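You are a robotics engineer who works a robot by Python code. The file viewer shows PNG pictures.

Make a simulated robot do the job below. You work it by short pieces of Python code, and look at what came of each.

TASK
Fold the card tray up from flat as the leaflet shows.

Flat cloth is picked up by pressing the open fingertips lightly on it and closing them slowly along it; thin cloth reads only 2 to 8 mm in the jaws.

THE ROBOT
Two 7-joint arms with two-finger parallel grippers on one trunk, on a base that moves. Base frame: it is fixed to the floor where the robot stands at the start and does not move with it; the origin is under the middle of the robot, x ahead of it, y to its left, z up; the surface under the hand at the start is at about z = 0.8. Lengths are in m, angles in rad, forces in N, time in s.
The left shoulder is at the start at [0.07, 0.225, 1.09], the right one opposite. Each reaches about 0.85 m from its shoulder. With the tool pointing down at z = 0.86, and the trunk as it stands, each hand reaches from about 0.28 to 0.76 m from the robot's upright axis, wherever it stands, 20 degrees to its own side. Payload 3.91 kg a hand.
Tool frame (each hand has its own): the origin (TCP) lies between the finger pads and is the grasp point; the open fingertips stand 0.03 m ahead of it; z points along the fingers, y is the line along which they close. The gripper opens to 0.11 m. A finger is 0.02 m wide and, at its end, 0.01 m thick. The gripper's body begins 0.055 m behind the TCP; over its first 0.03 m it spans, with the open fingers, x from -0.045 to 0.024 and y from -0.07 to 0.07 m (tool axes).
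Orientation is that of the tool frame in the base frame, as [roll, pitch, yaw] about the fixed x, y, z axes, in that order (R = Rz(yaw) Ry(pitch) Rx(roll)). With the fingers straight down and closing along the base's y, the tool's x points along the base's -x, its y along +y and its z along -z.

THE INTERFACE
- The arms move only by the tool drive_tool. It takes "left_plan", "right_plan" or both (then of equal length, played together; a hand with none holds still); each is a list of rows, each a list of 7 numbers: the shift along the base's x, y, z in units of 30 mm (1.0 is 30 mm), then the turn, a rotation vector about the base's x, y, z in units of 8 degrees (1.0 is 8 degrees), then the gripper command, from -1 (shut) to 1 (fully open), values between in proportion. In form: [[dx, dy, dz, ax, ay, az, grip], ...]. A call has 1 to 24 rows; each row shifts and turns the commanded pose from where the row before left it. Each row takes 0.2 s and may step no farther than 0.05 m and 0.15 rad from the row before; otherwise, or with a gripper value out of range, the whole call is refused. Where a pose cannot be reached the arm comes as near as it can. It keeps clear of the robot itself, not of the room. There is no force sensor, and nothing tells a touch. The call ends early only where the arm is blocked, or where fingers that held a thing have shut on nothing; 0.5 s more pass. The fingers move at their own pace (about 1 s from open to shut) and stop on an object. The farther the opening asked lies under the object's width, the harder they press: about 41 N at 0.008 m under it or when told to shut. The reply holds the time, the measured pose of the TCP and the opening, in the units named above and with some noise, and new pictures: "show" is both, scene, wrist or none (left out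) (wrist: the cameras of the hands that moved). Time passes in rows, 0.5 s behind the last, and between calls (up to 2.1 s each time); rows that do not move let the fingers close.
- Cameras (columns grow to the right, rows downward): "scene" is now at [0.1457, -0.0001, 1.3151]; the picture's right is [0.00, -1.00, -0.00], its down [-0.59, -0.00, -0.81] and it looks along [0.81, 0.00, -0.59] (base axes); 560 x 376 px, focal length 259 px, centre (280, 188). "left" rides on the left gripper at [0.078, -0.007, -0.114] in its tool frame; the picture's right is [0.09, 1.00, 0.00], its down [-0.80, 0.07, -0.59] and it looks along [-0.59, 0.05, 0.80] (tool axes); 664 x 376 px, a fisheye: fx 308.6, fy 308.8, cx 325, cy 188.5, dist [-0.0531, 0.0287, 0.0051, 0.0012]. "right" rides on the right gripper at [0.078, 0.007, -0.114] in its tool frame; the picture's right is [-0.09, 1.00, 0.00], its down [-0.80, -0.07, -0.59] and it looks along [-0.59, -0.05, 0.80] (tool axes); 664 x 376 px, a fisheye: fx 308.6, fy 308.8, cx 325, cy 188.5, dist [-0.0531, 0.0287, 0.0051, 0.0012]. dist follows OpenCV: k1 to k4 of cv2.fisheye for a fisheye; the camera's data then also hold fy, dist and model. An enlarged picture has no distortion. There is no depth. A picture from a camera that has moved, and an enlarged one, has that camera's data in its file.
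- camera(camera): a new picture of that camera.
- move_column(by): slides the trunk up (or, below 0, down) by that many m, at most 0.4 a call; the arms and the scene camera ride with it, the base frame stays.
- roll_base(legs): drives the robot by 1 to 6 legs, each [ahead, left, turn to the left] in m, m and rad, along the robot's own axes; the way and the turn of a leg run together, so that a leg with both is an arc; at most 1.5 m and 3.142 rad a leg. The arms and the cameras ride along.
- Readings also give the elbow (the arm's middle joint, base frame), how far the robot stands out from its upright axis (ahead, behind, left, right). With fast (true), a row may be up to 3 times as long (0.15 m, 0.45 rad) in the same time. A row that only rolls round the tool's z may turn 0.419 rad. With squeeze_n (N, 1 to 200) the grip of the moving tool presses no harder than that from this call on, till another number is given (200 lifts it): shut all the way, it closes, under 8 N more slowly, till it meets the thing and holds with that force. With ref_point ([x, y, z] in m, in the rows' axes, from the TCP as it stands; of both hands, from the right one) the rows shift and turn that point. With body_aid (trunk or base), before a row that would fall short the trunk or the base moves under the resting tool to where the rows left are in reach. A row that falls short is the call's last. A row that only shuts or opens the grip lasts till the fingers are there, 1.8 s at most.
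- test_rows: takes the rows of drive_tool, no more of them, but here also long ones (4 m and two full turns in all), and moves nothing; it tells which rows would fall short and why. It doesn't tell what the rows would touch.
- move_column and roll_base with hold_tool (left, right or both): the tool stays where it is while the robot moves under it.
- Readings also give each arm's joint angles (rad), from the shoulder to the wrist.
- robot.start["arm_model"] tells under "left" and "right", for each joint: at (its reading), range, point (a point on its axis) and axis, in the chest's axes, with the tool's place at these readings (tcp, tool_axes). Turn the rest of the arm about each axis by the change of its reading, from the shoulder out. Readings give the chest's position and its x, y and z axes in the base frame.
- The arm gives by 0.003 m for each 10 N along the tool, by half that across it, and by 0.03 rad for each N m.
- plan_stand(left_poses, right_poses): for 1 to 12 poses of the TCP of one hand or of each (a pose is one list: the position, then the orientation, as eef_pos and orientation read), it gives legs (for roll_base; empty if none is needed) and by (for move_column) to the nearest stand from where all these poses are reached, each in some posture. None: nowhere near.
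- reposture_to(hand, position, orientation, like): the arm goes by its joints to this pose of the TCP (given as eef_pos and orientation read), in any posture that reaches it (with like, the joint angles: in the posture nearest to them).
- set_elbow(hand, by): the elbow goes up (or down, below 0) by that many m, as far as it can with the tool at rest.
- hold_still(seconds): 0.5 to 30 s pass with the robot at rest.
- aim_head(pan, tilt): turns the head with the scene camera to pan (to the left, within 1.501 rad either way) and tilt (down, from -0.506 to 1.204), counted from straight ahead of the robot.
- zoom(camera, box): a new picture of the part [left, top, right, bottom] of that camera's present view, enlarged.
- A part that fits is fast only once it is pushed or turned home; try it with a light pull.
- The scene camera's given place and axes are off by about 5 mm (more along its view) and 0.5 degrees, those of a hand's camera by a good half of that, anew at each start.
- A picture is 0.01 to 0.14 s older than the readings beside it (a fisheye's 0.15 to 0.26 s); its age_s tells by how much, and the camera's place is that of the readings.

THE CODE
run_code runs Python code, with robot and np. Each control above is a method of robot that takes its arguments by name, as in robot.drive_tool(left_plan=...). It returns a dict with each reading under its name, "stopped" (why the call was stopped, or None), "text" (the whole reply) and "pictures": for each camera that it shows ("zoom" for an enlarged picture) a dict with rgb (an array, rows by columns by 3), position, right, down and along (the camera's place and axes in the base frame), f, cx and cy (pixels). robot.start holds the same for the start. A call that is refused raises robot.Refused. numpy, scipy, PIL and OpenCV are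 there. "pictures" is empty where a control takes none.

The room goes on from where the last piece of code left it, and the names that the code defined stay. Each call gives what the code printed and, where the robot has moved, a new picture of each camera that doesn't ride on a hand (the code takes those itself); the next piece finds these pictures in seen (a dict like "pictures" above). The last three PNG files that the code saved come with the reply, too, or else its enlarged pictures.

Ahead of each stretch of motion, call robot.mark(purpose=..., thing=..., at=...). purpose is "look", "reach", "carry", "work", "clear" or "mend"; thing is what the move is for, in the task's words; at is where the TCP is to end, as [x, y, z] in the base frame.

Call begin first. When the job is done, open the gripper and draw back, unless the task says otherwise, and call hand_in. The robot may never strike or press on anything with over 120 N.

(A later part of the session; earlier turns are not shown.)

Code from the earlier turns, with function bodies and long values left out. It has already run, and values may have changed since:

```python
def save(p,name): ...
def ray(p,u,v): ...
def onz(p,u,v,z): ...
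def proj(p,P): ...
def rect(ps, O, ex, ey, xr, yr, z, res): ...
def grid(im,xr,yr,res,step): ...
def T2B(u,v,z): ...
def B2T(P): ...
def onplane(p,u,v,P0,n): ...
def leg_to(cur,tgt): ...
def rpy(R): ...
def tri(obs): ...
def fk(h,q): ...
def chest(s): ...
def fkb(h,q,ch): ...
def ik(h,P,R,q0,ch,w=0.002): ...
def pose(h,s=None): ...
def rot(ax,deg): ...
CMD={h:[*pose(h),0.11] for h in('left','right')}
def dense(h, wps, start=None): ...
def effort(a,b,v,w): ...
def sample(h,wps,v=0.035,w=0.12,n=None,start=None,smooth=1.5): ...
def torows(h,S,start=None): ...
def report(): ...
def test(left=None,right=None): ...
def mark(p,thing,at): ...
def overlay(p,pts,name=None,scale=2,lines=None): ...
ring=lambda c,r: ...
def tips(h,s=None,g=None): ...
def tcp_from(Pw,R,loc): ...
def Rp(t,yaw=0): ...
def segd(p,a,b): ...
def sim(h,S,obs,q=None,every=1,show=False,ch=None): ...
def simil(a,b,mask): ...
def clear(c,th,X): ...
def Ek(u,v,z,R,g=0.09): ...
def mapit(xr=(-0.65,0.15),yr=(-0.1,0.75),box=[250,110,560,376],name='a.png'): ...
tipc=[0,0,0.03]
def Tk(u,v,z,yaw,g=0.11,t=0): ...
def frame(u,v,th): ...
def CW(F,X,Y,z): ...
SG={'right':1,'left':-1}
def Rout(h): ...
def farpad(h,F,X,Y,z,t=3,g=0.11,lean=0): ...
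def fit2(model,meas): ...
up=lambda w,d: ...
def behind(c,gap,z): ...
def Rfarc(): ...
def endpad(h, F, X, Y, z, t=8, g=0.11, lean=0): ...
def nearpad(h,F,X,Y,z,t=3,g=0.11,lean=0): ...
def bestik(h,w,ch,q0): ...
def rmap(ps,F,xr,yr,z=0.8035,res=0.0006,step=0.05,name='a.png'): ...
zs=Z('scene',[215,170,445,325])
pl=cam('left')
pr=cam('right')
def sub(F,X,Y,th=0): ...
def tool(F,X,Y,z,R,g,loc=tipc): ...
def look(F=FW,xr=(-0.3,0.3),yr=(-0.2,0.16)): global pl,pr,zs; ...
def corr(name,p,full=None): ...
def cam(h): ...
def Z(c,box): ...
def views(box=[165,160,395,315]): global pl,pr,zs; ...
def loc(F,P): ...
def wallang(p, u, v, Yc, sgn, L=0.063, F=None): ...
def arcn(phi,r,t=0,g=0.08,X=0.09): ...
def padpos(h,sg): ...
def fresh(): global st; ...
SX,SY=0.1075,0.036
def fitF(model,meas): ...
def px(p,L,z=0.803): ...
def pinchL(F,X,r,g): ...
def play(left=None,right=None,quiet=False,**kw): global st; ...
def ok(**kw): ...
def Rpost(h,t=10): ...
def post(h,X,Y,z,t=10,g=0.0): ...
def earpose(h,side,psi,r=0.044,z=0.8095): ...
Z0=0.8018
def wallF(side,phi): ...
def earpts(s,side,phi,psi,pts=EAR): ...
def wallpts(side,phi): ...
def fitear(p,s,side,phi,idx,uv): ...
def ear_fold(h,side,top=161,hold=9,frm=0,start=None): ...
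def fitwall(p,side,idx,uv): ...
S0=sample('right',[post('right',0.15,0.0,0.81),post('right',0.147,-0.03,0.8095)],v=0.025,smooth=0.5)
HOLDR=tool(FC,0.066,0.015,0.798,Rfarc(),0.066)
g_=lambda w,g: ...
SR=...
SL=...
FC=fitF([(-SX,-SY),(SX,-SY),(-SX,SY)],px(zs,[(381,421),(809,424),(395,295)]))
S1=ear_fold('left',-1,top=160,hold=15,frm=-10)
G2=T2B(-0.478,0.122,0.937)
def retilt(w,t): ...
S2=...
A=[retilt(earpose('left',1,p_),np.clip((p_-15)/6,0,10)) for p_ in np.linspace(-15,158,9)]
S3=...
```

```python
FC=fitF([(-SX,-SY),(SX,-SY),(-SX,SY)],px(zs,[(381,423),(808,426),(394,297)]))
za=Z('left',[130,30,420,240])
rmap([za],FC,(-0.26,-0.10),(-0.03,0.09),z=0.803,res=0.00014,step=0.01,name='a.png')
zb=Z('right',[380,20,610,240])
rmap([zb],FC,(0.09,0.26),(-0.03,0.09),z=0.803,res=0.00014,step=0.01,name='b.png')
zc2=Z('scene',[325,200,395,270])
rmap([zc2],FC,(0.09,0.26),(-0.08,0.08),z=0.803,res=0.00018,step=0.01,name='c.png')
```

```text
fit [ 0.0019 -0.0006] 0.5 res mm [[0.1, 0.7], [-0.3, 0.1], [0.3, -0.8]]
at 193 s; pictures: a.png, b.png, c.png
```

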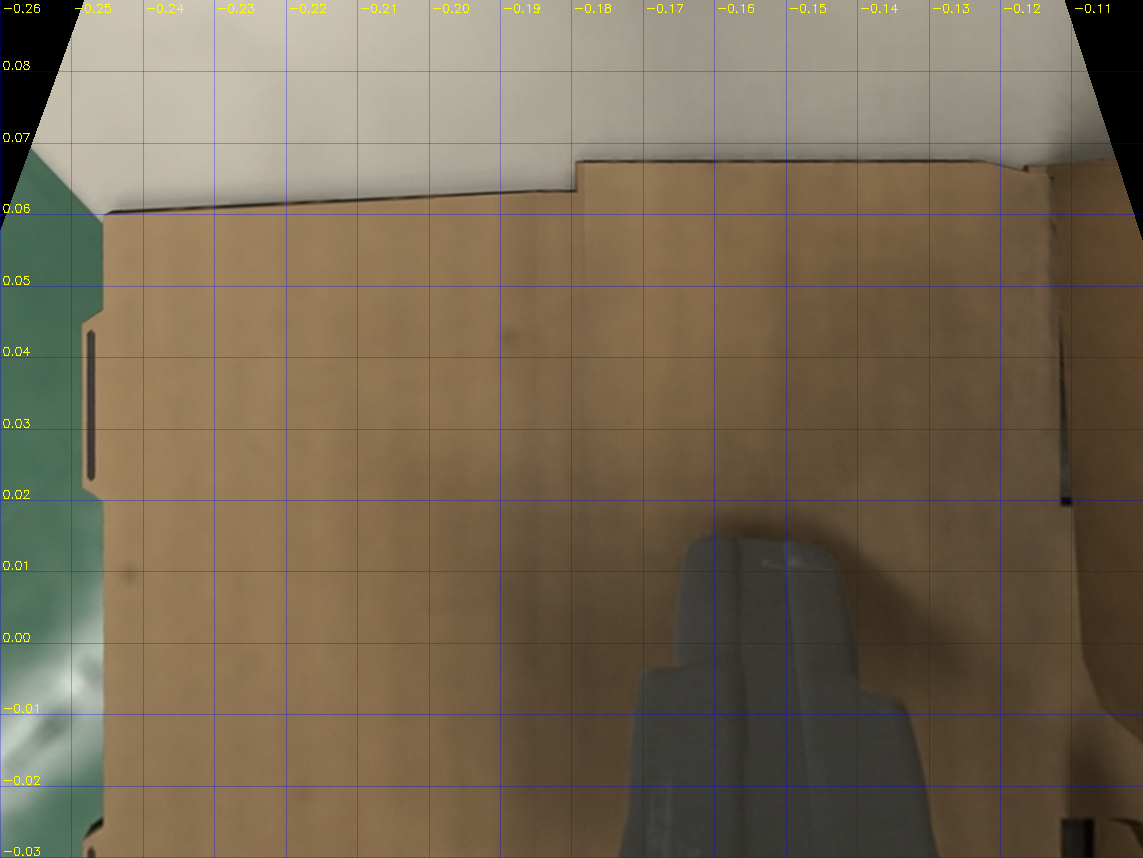

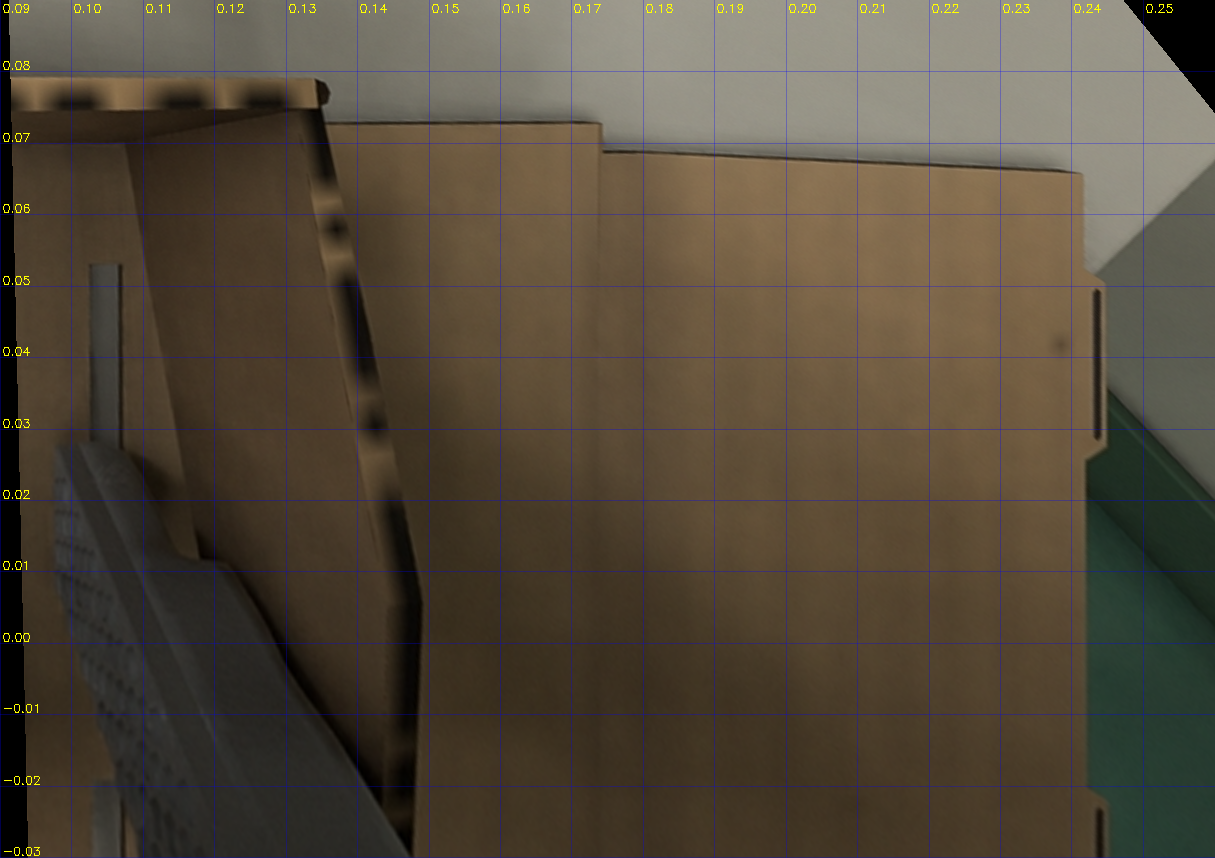

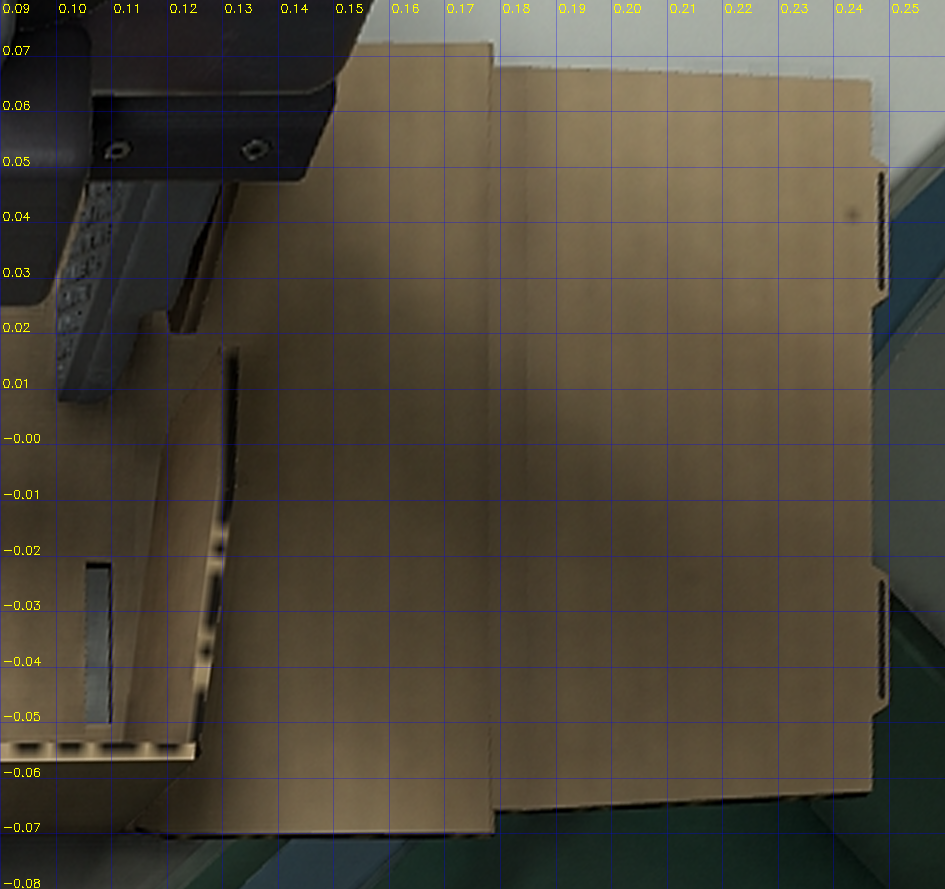

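```python
L1_,L2_,L3_=0.0632,0.0063,0.0615; H0=np.array([0.1138,0.0])
uv_=lambda d:np.array([np.cos(np.radians(d)),np.sin(np.radians(d))])
def endk(t1,ts,r3,off):
    H2=H0+L1_*uv_(t1)+L2_*uv_(t1+ts/2); b=t1+ts
    return H2+r3*uv_(b)+off*uv_(b-90)
def inner(h,q,t,g,ly,lz,Y=-0.002):
    return tool(FC,SG[h]*q[0],Y,Z0+q[1],Rpost(h,t),g,[0,-SG[h]*(g/2+ly),lz])
GE=0.042
def Bp(h,q,t=38,g=GE): return inner(h,q,t,g,0.0145,-0.002)
def Qp(h,t1,ts,r3,t): return inner(h,endk(t1,ts,r3,0.0074),t,GE,0.005,0.025)
def endpts(s,t1,t2,t3):
    H1=H0+L1_*uv_(t1); H2=H1+L2_*uv_(t1+t2); E=H2+L3_*uv_(t1+t2+t3)
    f=lambda q,Y:CW(FC,s*q[0],Y,Z0+q[1])
    return [[f(H0,-.0705),f(H1,-.0705),f(H1,.0705),f(H0,.0705)],[f(H2,-.0665),f(E,-.0635),f(E,.0635),f(H2,.0665),f(H2,-.0665)]]
E0=endk(0,0,L3_,0.0014)
def endA(h): return [Bp(h,endk(a,b,L3_,0.0014)) for a,b in((0,0),(8,0),(18,0),(30,3),(42,8))]
def endB(h): return [Qp(h,55,15,0.034,38),Qp(h,70,25,0.031,28),Qp(h,88,35,0.030,15)]
def endB2(h): return [Qp(h,90,58,0.032,4),Qp(h,90,78,0.035,0)]
h='left'
S0=sample(h,[post(h,0.20,0.0,0.845,18,0.015),Bp(h,E0+[0.026,0.05],34),Bp(h,E0+[0.026,-0.002]),Bp(h,E0+[0.0,-0.010])],v=0.025)
S1=sample(h,endA(h),v=0.013,start=S0[-1])
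if ok(left=S0+S1+endB(h)+endB2(h)):
    mark('reach','the left end wall of the card tray',S0[-1][0]); play(left=S0,quiet=True)
    mark('work','the left end wall of the card tray',endB(h)[-1][0]); play(left=S1)
    views()
```

```text
every row is in reach
left pos [0.4871 0.109  0.8725] err mm [-0.7  2.2  1.1] rot err deg [-0.19 -0.06 -0.16] grip 0.0418 q [1.684, 1.173, -2.047, 1.791, -0.794, 0.506, -0.888]
right pos [ 0.5085 -0.1889  0.8326] err mm [0.7 2.8 4.6] rot err deg [-0.03 -0.17 -0.04] grip 0.0667 q [1.724, 0.344, -2.084, 1.649, -1.098, 0.103, -0.267]
at 199 s; pictures: scene, a.png, b.png, c.png
```

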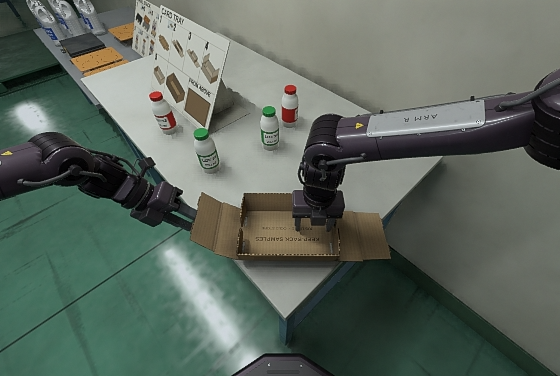

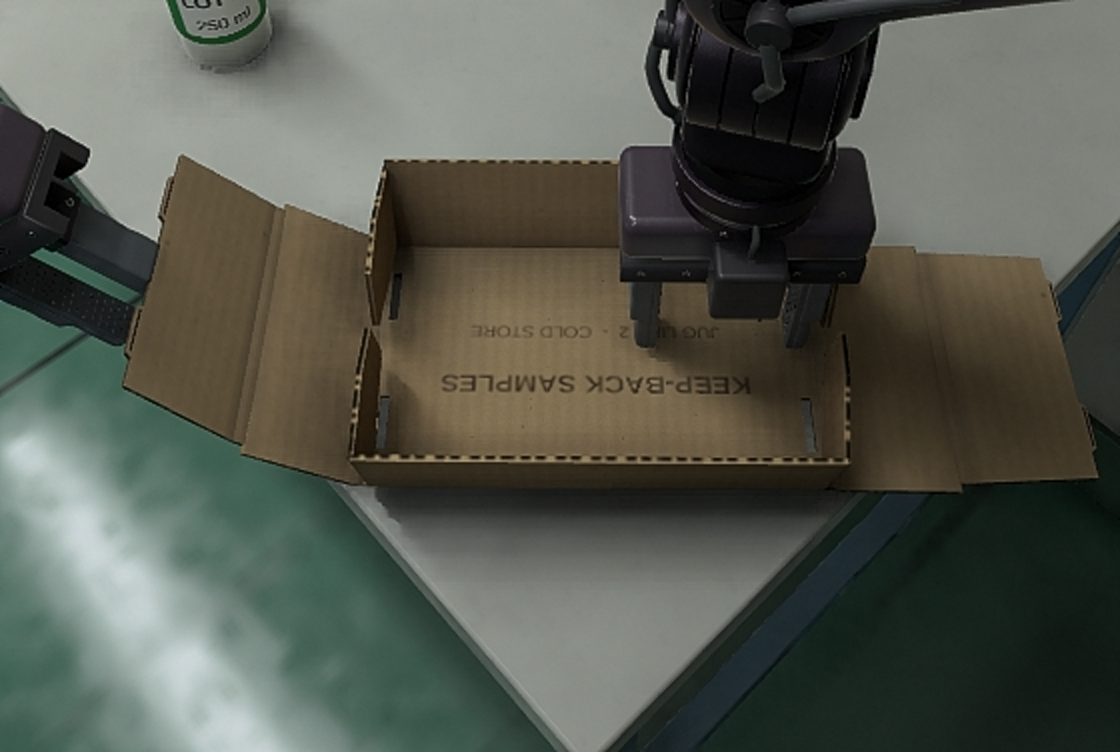

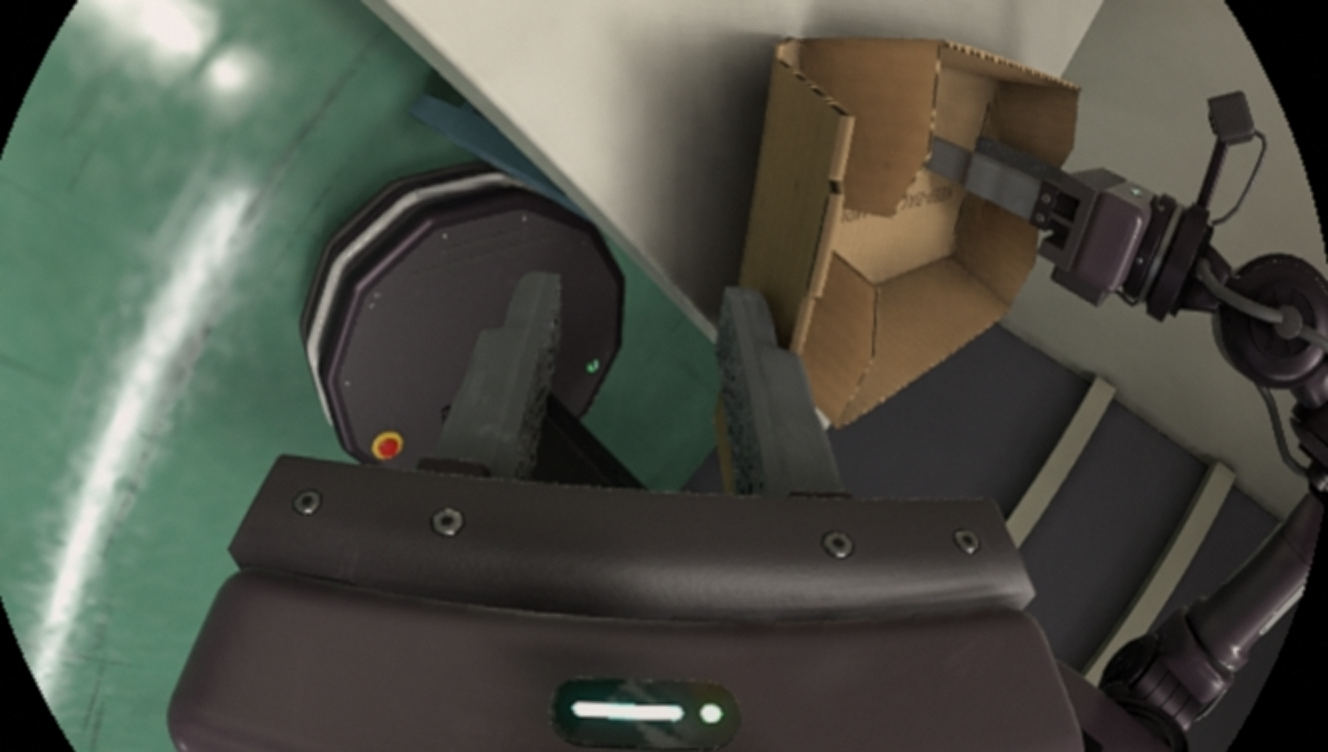

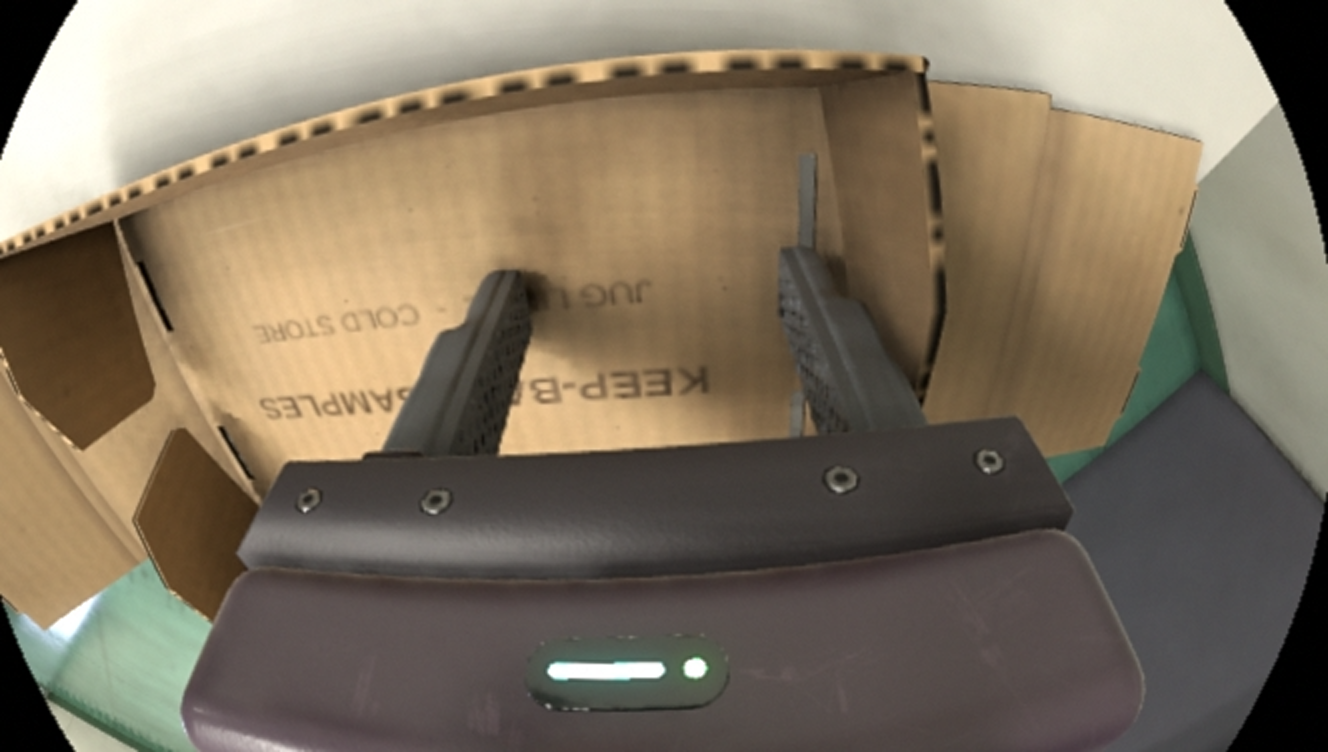

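```python
def sideq(p,u,v,Y):
    P=loc(FC,onplane(p,u/2,v/2,CW(FC,0,Y,0),FC[1][:,1])); return np.array([abs(P[0]),P[2]-Z0]).round(4)
print(sideq(pl,783,40,0.0705),sideq(pl,848,117,0.0635),endk(42,8,L3_,0))
S=sample('left',endB('left'),v=0.011); play(left=S); views()
```

```text
[0.1934 0.0613] [0.2268 0.1036] [0.20467454 0.09393263]
left pos [0.4891 0.0117 0.9176] err mm [ 0.5  1.6 -0. ] rot err deg [ 0.01  0.17 -0.05] grip 0.0415 q [1.857, 0.778, -1.977, 1.92, -1.072, 0.234, -0.426]
right pos [ 0.5085 -0.1889  0.8326] err mm [0.7 2.8 4.6] rot err deg [-0.03 -0.17 -0.04] grip 0.0667 q [1.728, 0.344, -2.08, 1.653, -1.101, 0.105, -0.264]
at 202 s; pictures: scene, a.png, b.png, c.png
```

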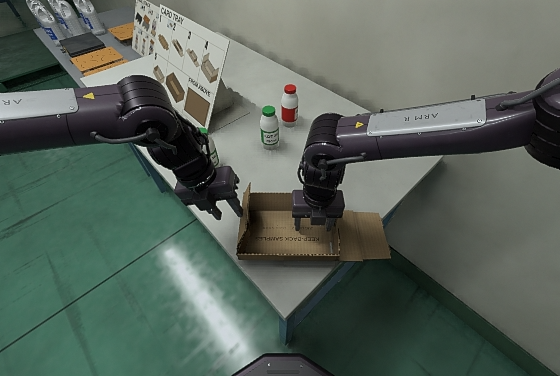

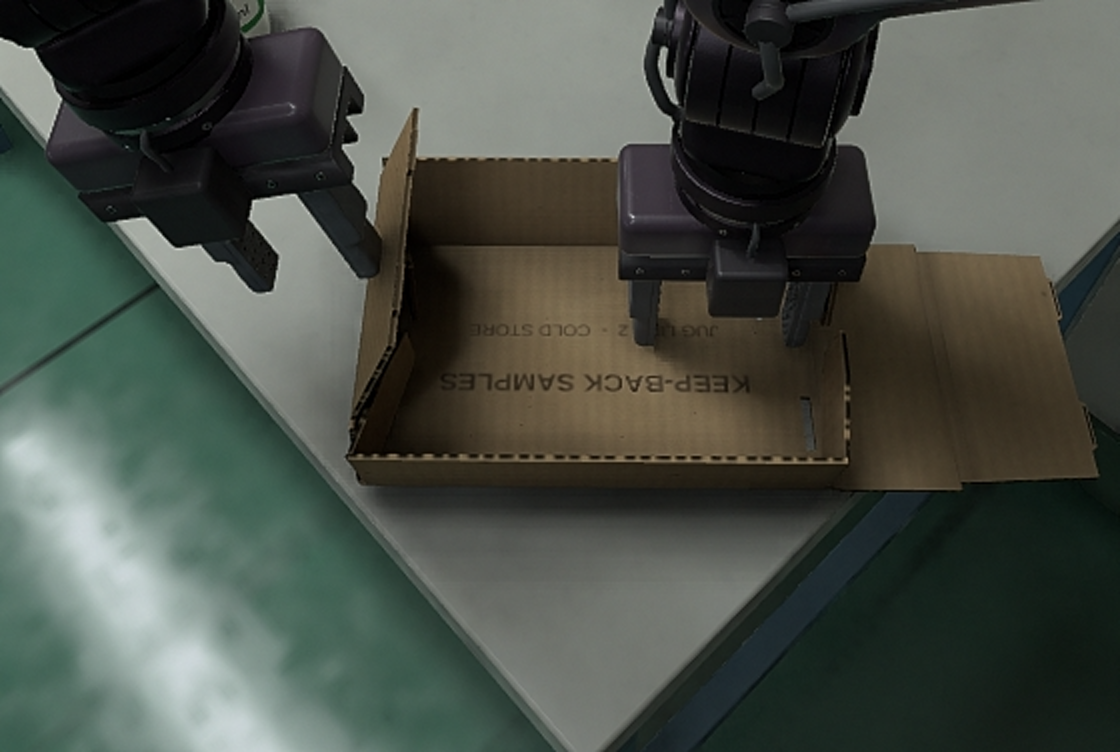

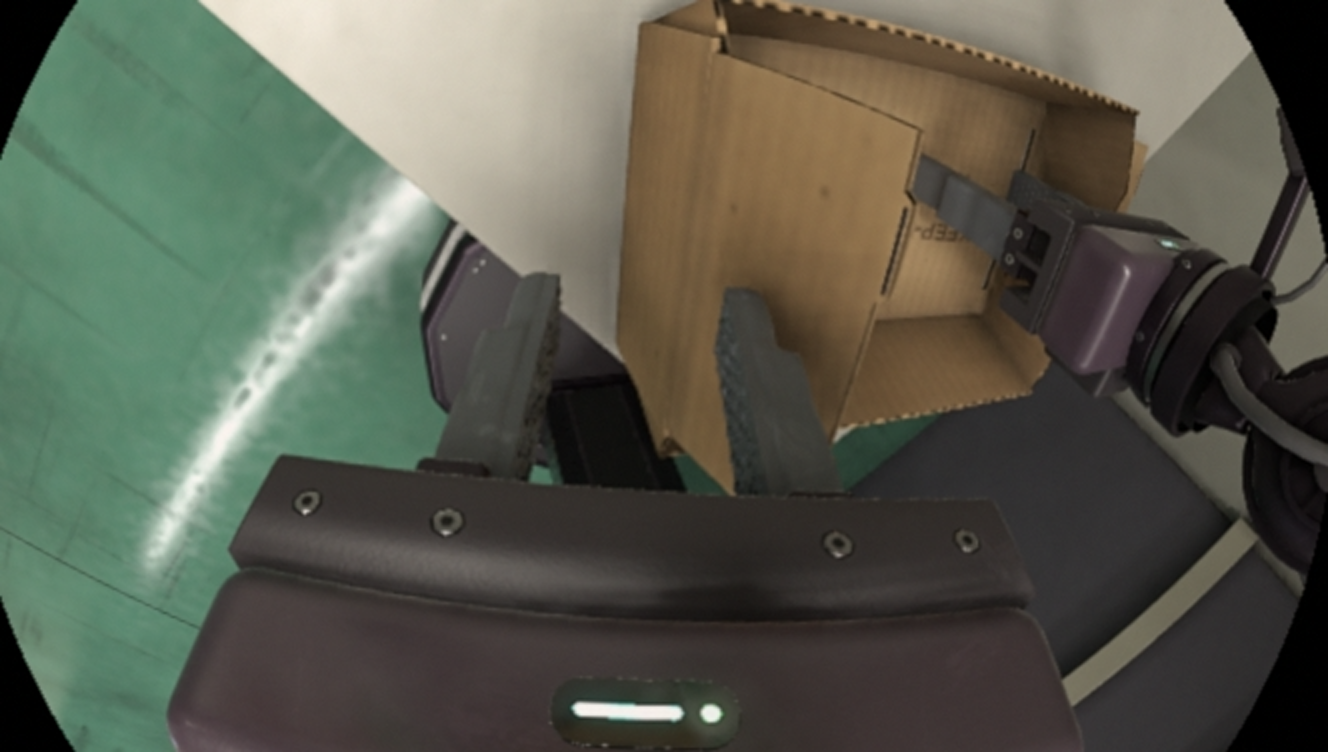

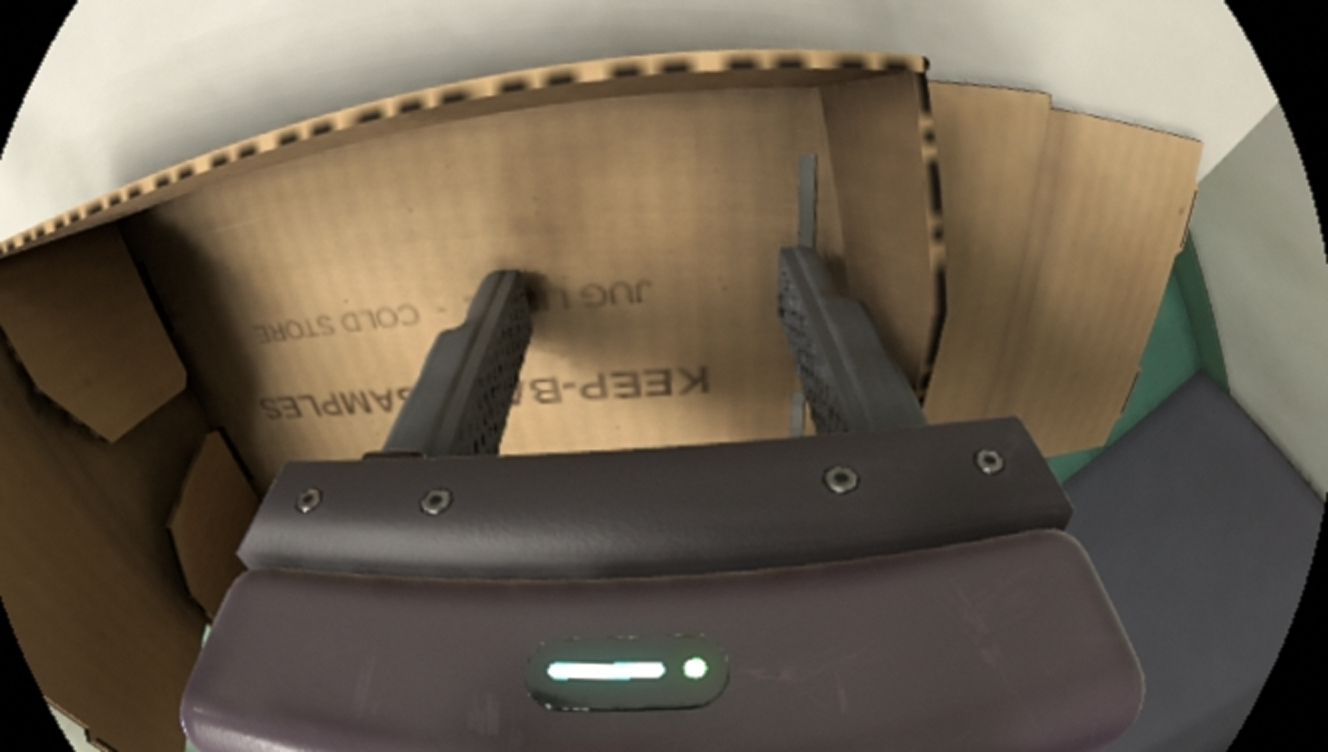

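```python
print('H1',sideq(pl,722,40,0.0705),'E',sideq(pl,921,129,0.0635),'H0',sideq(pl,640,24,0.0705),'E scene',sideq(zs,416,108,0.0635))
print('ears',fitear(pr,-1,1,79,3,(112,441)),fitear(pr,-1,-1,78,3,(168,530)),fitear(zs,-1,-1,78,3,(405,331)))
print(endk(88,35,L3_,0))
za=Z('left',[310,0,400,70]); save(za,'a.png')
zb=Z('right',[0,90,150,376]); save(zb,'b.png')
zc2=Z('scene',[215,178,285,268]); overlay(zc2,[],'c.png')
```

```text
H1 [0.1192 0.0935] E [0.0951 0.1358] H0 [0.129  0.0589] E scene [0.0868 0.128 ]
ears (np.float64(110.0), np.float64(8.8)) (np.float64(105.5), np.float64(4.1)) (np.float64(107.0), np.float64(3.2))
[0.08082675 0.12081061]
at 202 s; pictures: a.png, b.png, c.png
```

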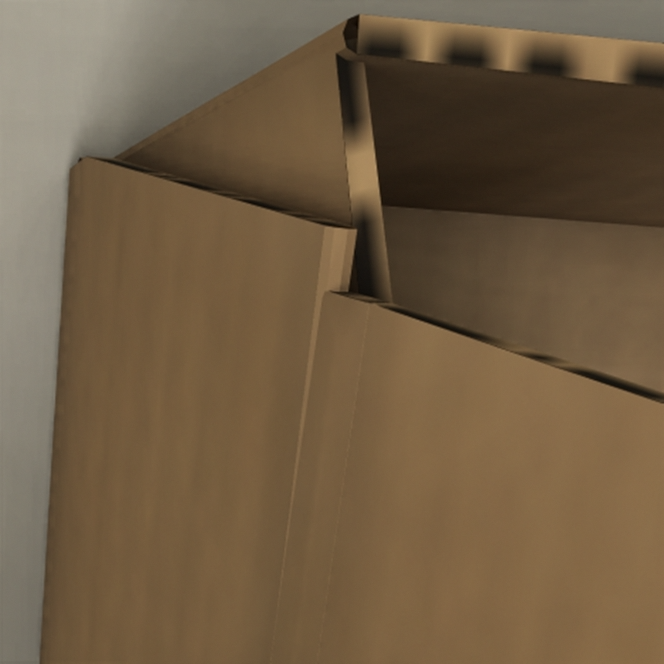

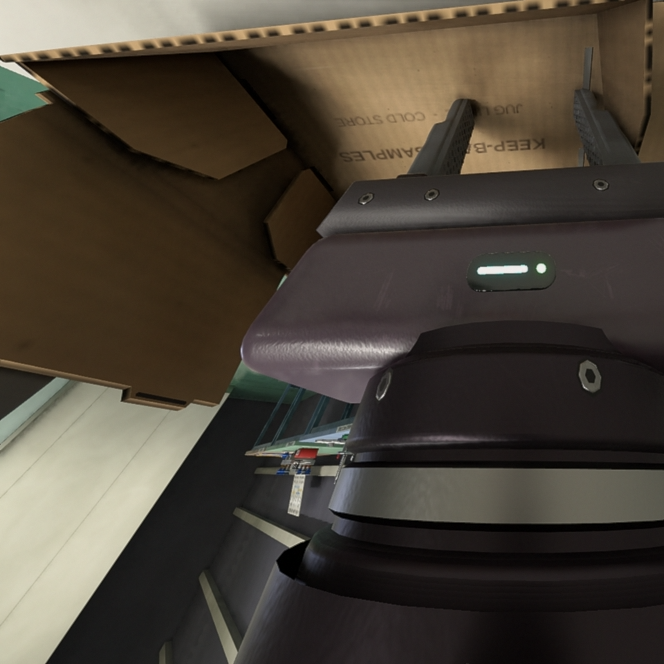

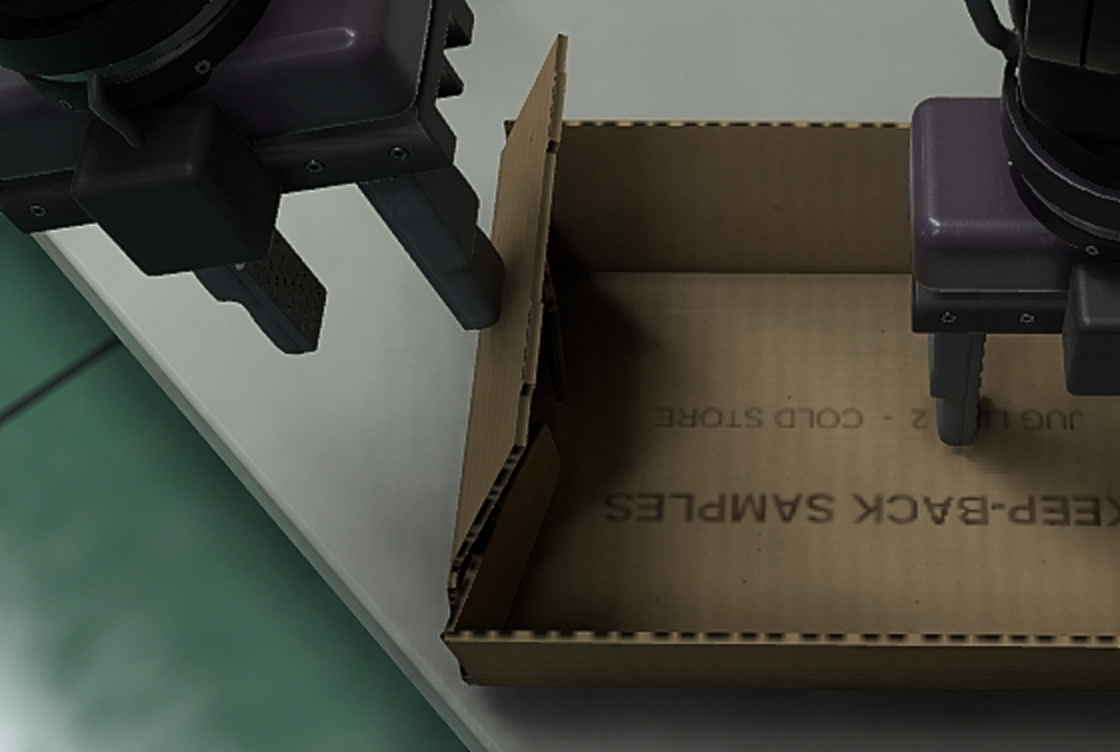

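```python
S=sample('left',[Qp('left',86,52,0.030,6),Qp('left',86,74,0.032,0)],v=0.007,w=0.08)
mark('work','the left inner wall of the card tray',S[-1][0]); play(left=S); views()
```

```text
left pos [ 0.4889 -0.0106  0.9147] err mm [0.1 1.9 1.7] rot err deg [-0.09 -0.17 -0.16] grip 0.0417 q [1.881, 0.497, -1.983, 1.838, -1.246, 0.188, -0.271]
right pos [ 0.5085 -0.1889  0.8326] err mm [0.7 2.8 4.6] rot err deg [-0.03 -0.17 -0.04] grip 0.0667 q [1.728, 0.342, -2.08, 1.653, -1.101, 0.105, -0.264]
at 204 s; pictures: scene, a.png, b.png, c.png
```

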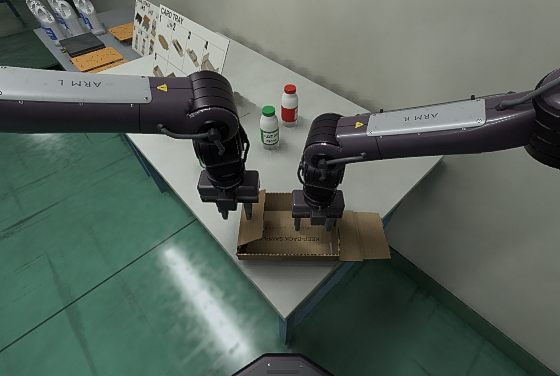

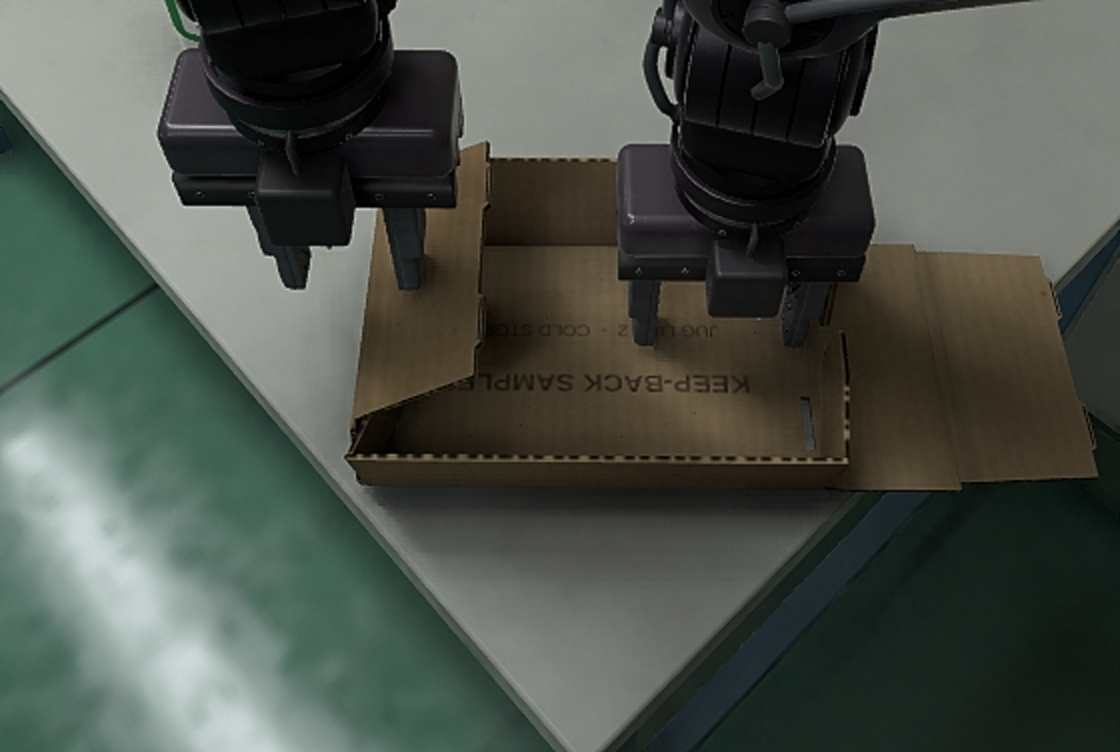

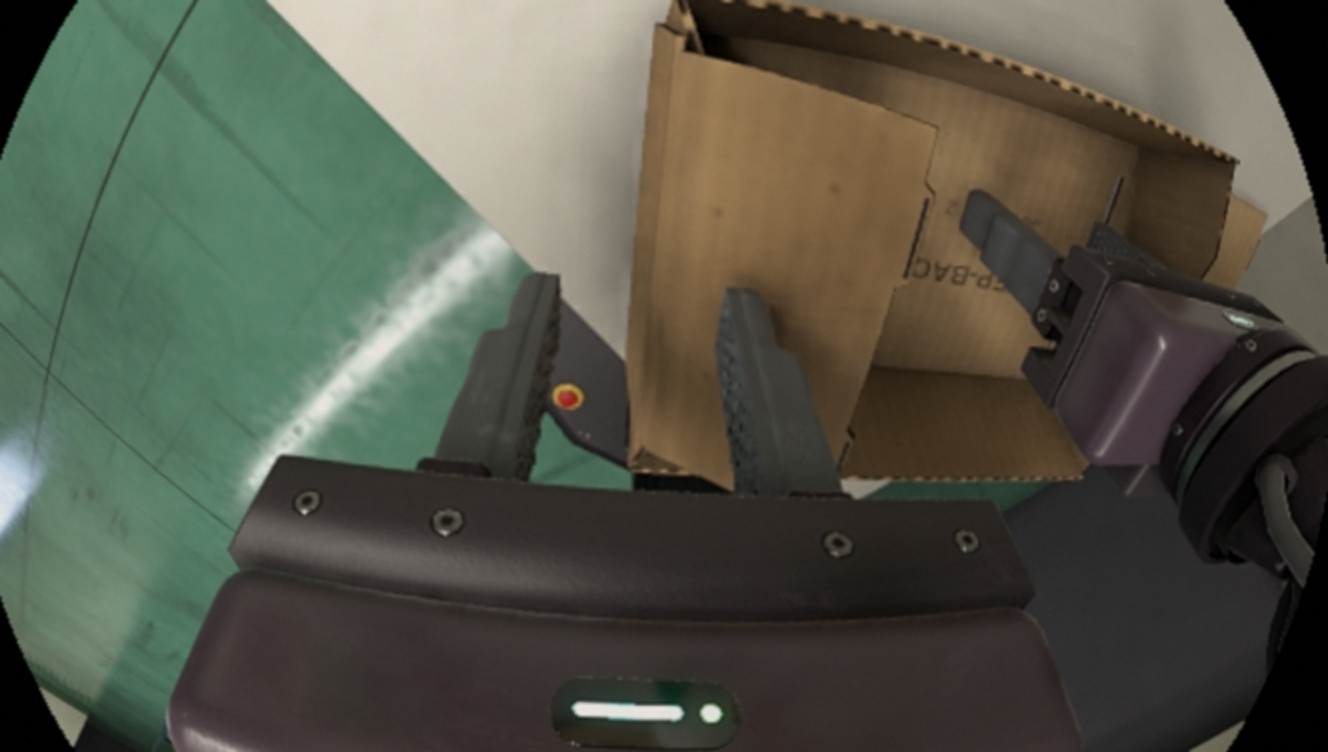

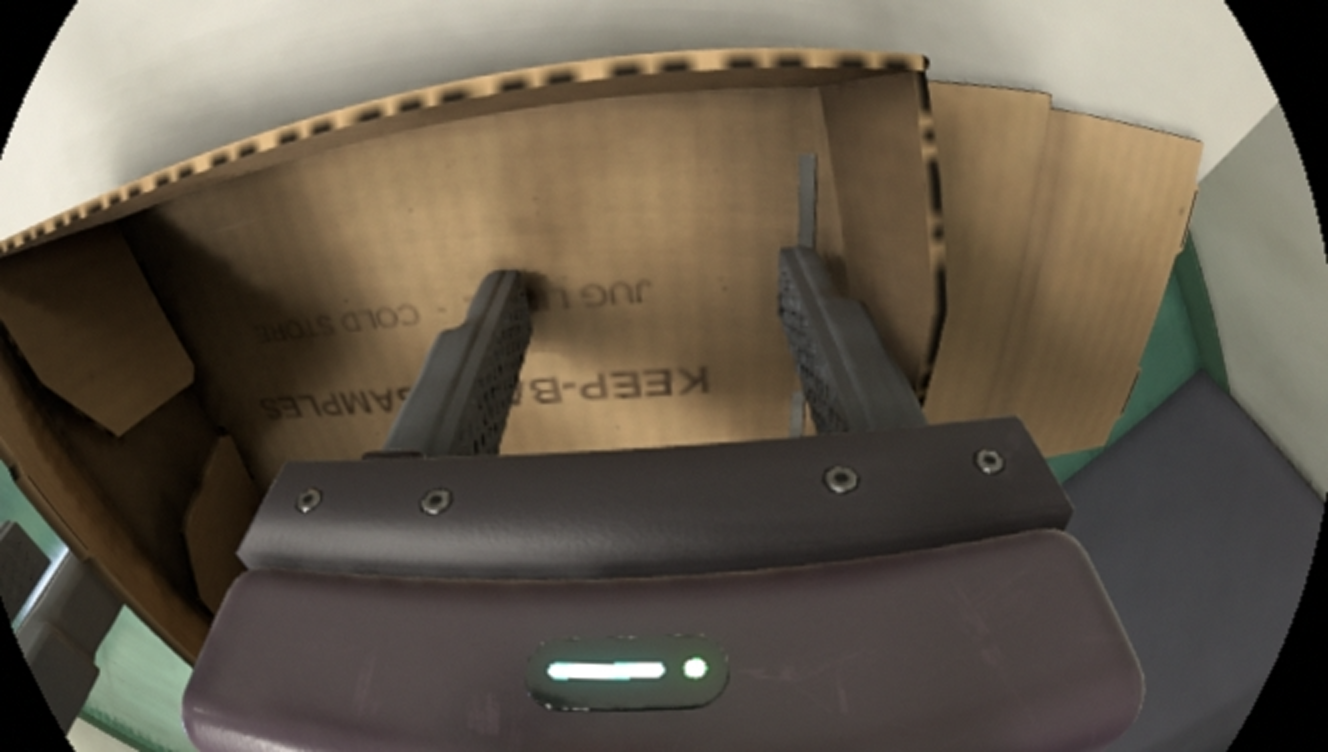

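```python
print('ears',fitear(pr,-1,1,79,3,(118,435)),fitear(pr,-1,-1,78,3,(185,533)),'E',sideq(zs,487,143,0.0635))
def shift(w,dX=0,dY=0,dz=0): return [w[0]+FC[1]@np.array([dX,dY,dz]),w[1],w[2]]
play(left=sample('left',[shift(CMD['left'],-0.008)],v=0.006)); views()
```

```text
ears (np.float64(115.0), np.float64(8.9)) (np.float64(111.5), np.float64(6.0)) E [0.054  0.1015]
left pos [ 0.4891 -0.0053  0.9162] err mm [ 0.4 -0.8  3.2] rot err deg [-0.6  -0.29 -0.16] grip 0.0418 q [1.885, 0.525, -1.984, 1.85, -1.243, 0.187, -0.286]
right pos [ 0.5085 -0.1889  0.8326] err mm [0.7 2.8 4.6] rot err deg [-0.03 -0.17 -0.04] grip 0.0667 q [1.728, 0.342, -2.08, 1.651, -1.101, 0.105, -0.264]
at 205 s; pictures: scene, a.png, b.png, c.png
```

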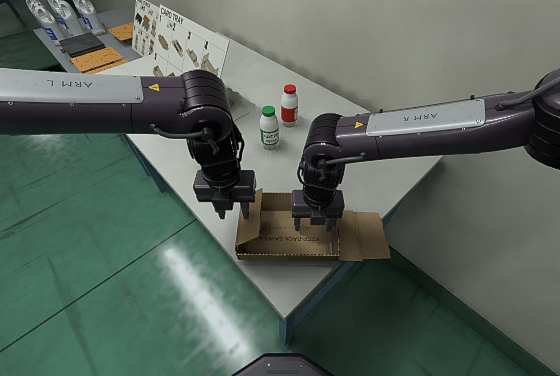

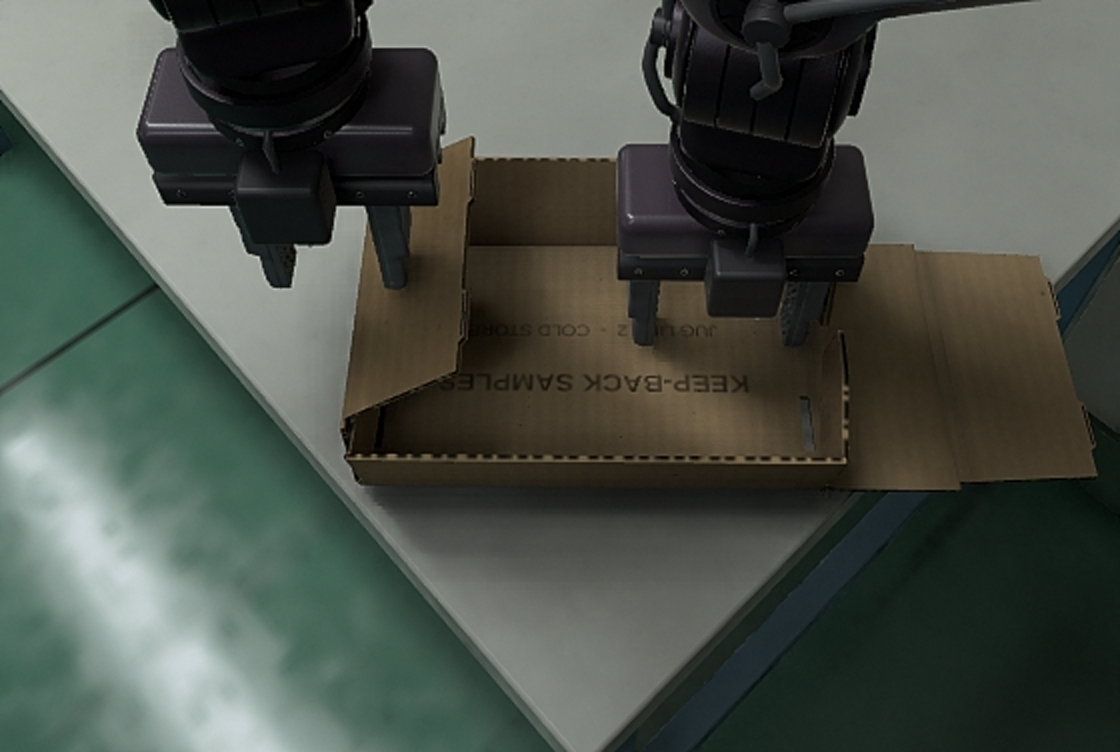

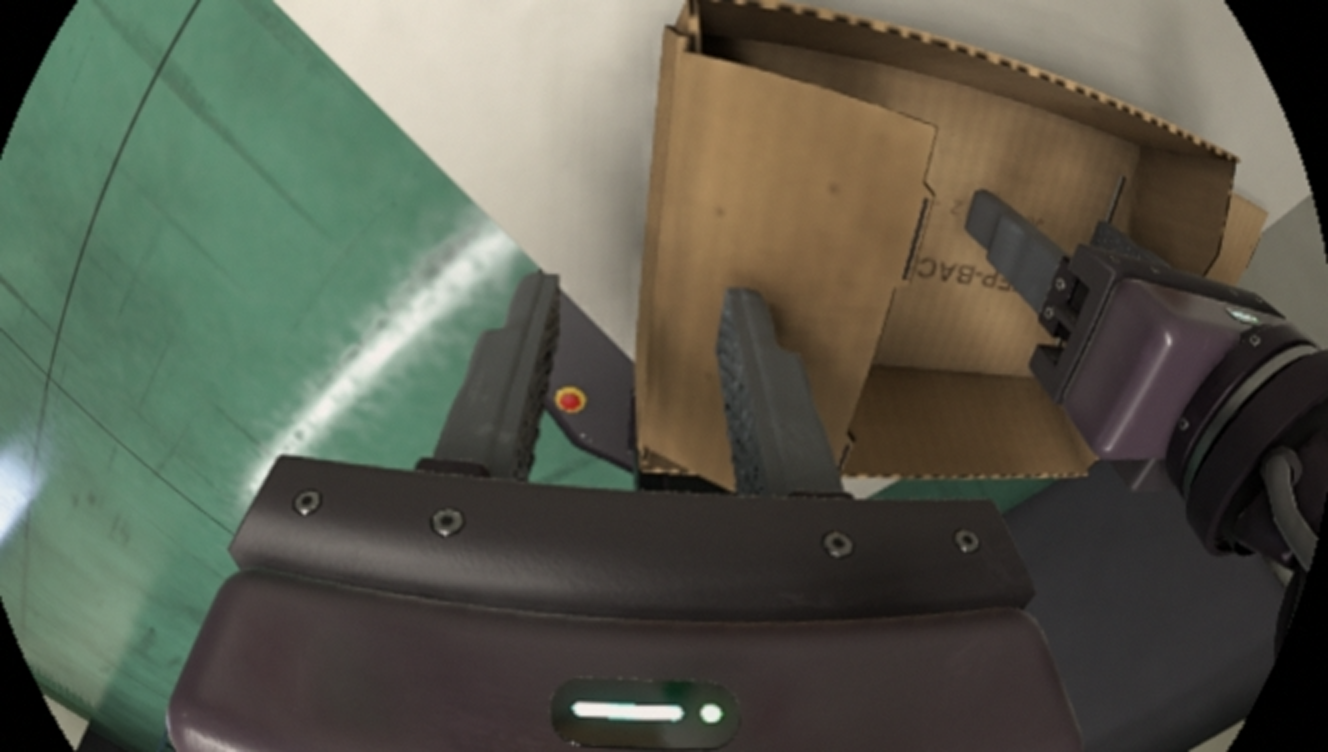

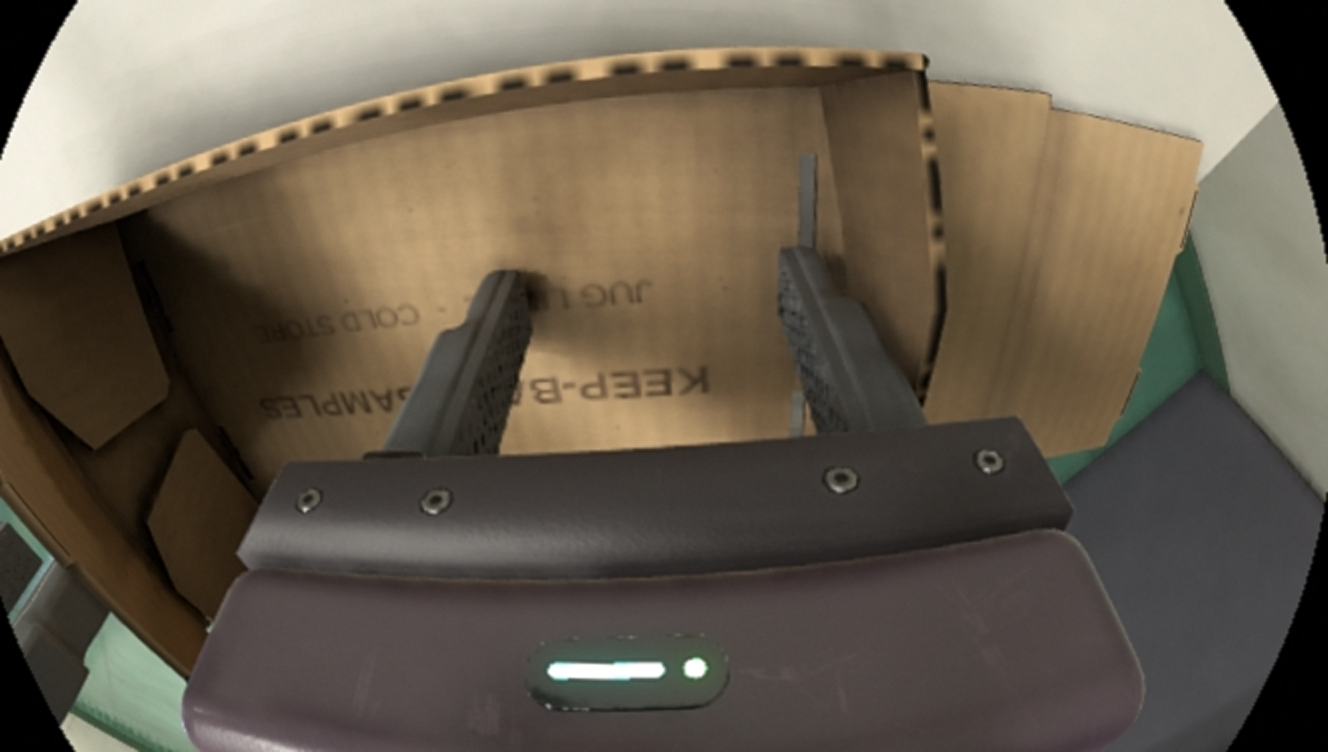

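```python
def earpress(h,z,g,X=0.115): return tool(FC,SG[h]*X,0.0,z,Rout(h),g)
w0=g_(shift(CMD['right'],-0.004,0,0.02),0.06)
SR=sample('right',[w0,g_(shift(CMD['right'],-0.004,-0.005,0.085),0.06),earpress('right',0.882,0.092),earpress('right',0.870,0.092)],w=0.14)
if ok(right=SR+[earpress('right',0.858,0.066)]):
    mark('reach','the right ears of the card tray',SR[-1][0]); play(right=SR); views()
```

```text
every row is in reach
left pos [ 0.4893 -0.0044  0.9154] err mm [0.6 0.1 2.4] rot err deg [-0.55 -0.18 -0.16] grip 0.042 q [1.883, 0.525, -1.986, 1.852, -1.243, 0.185, -0.284]
right pos [ 0.4934 -0.2389  0.9007] err mm [0.6 1.8 0.7] rot err deg [ 0.23 -0.15  0.06] grip 0.0913 q [1.847, 0.562, -1.997, 1.855, -1.237, 0.143, 1.279]
at 209 s; pictures: scene, a.png, b.png, c.png
```

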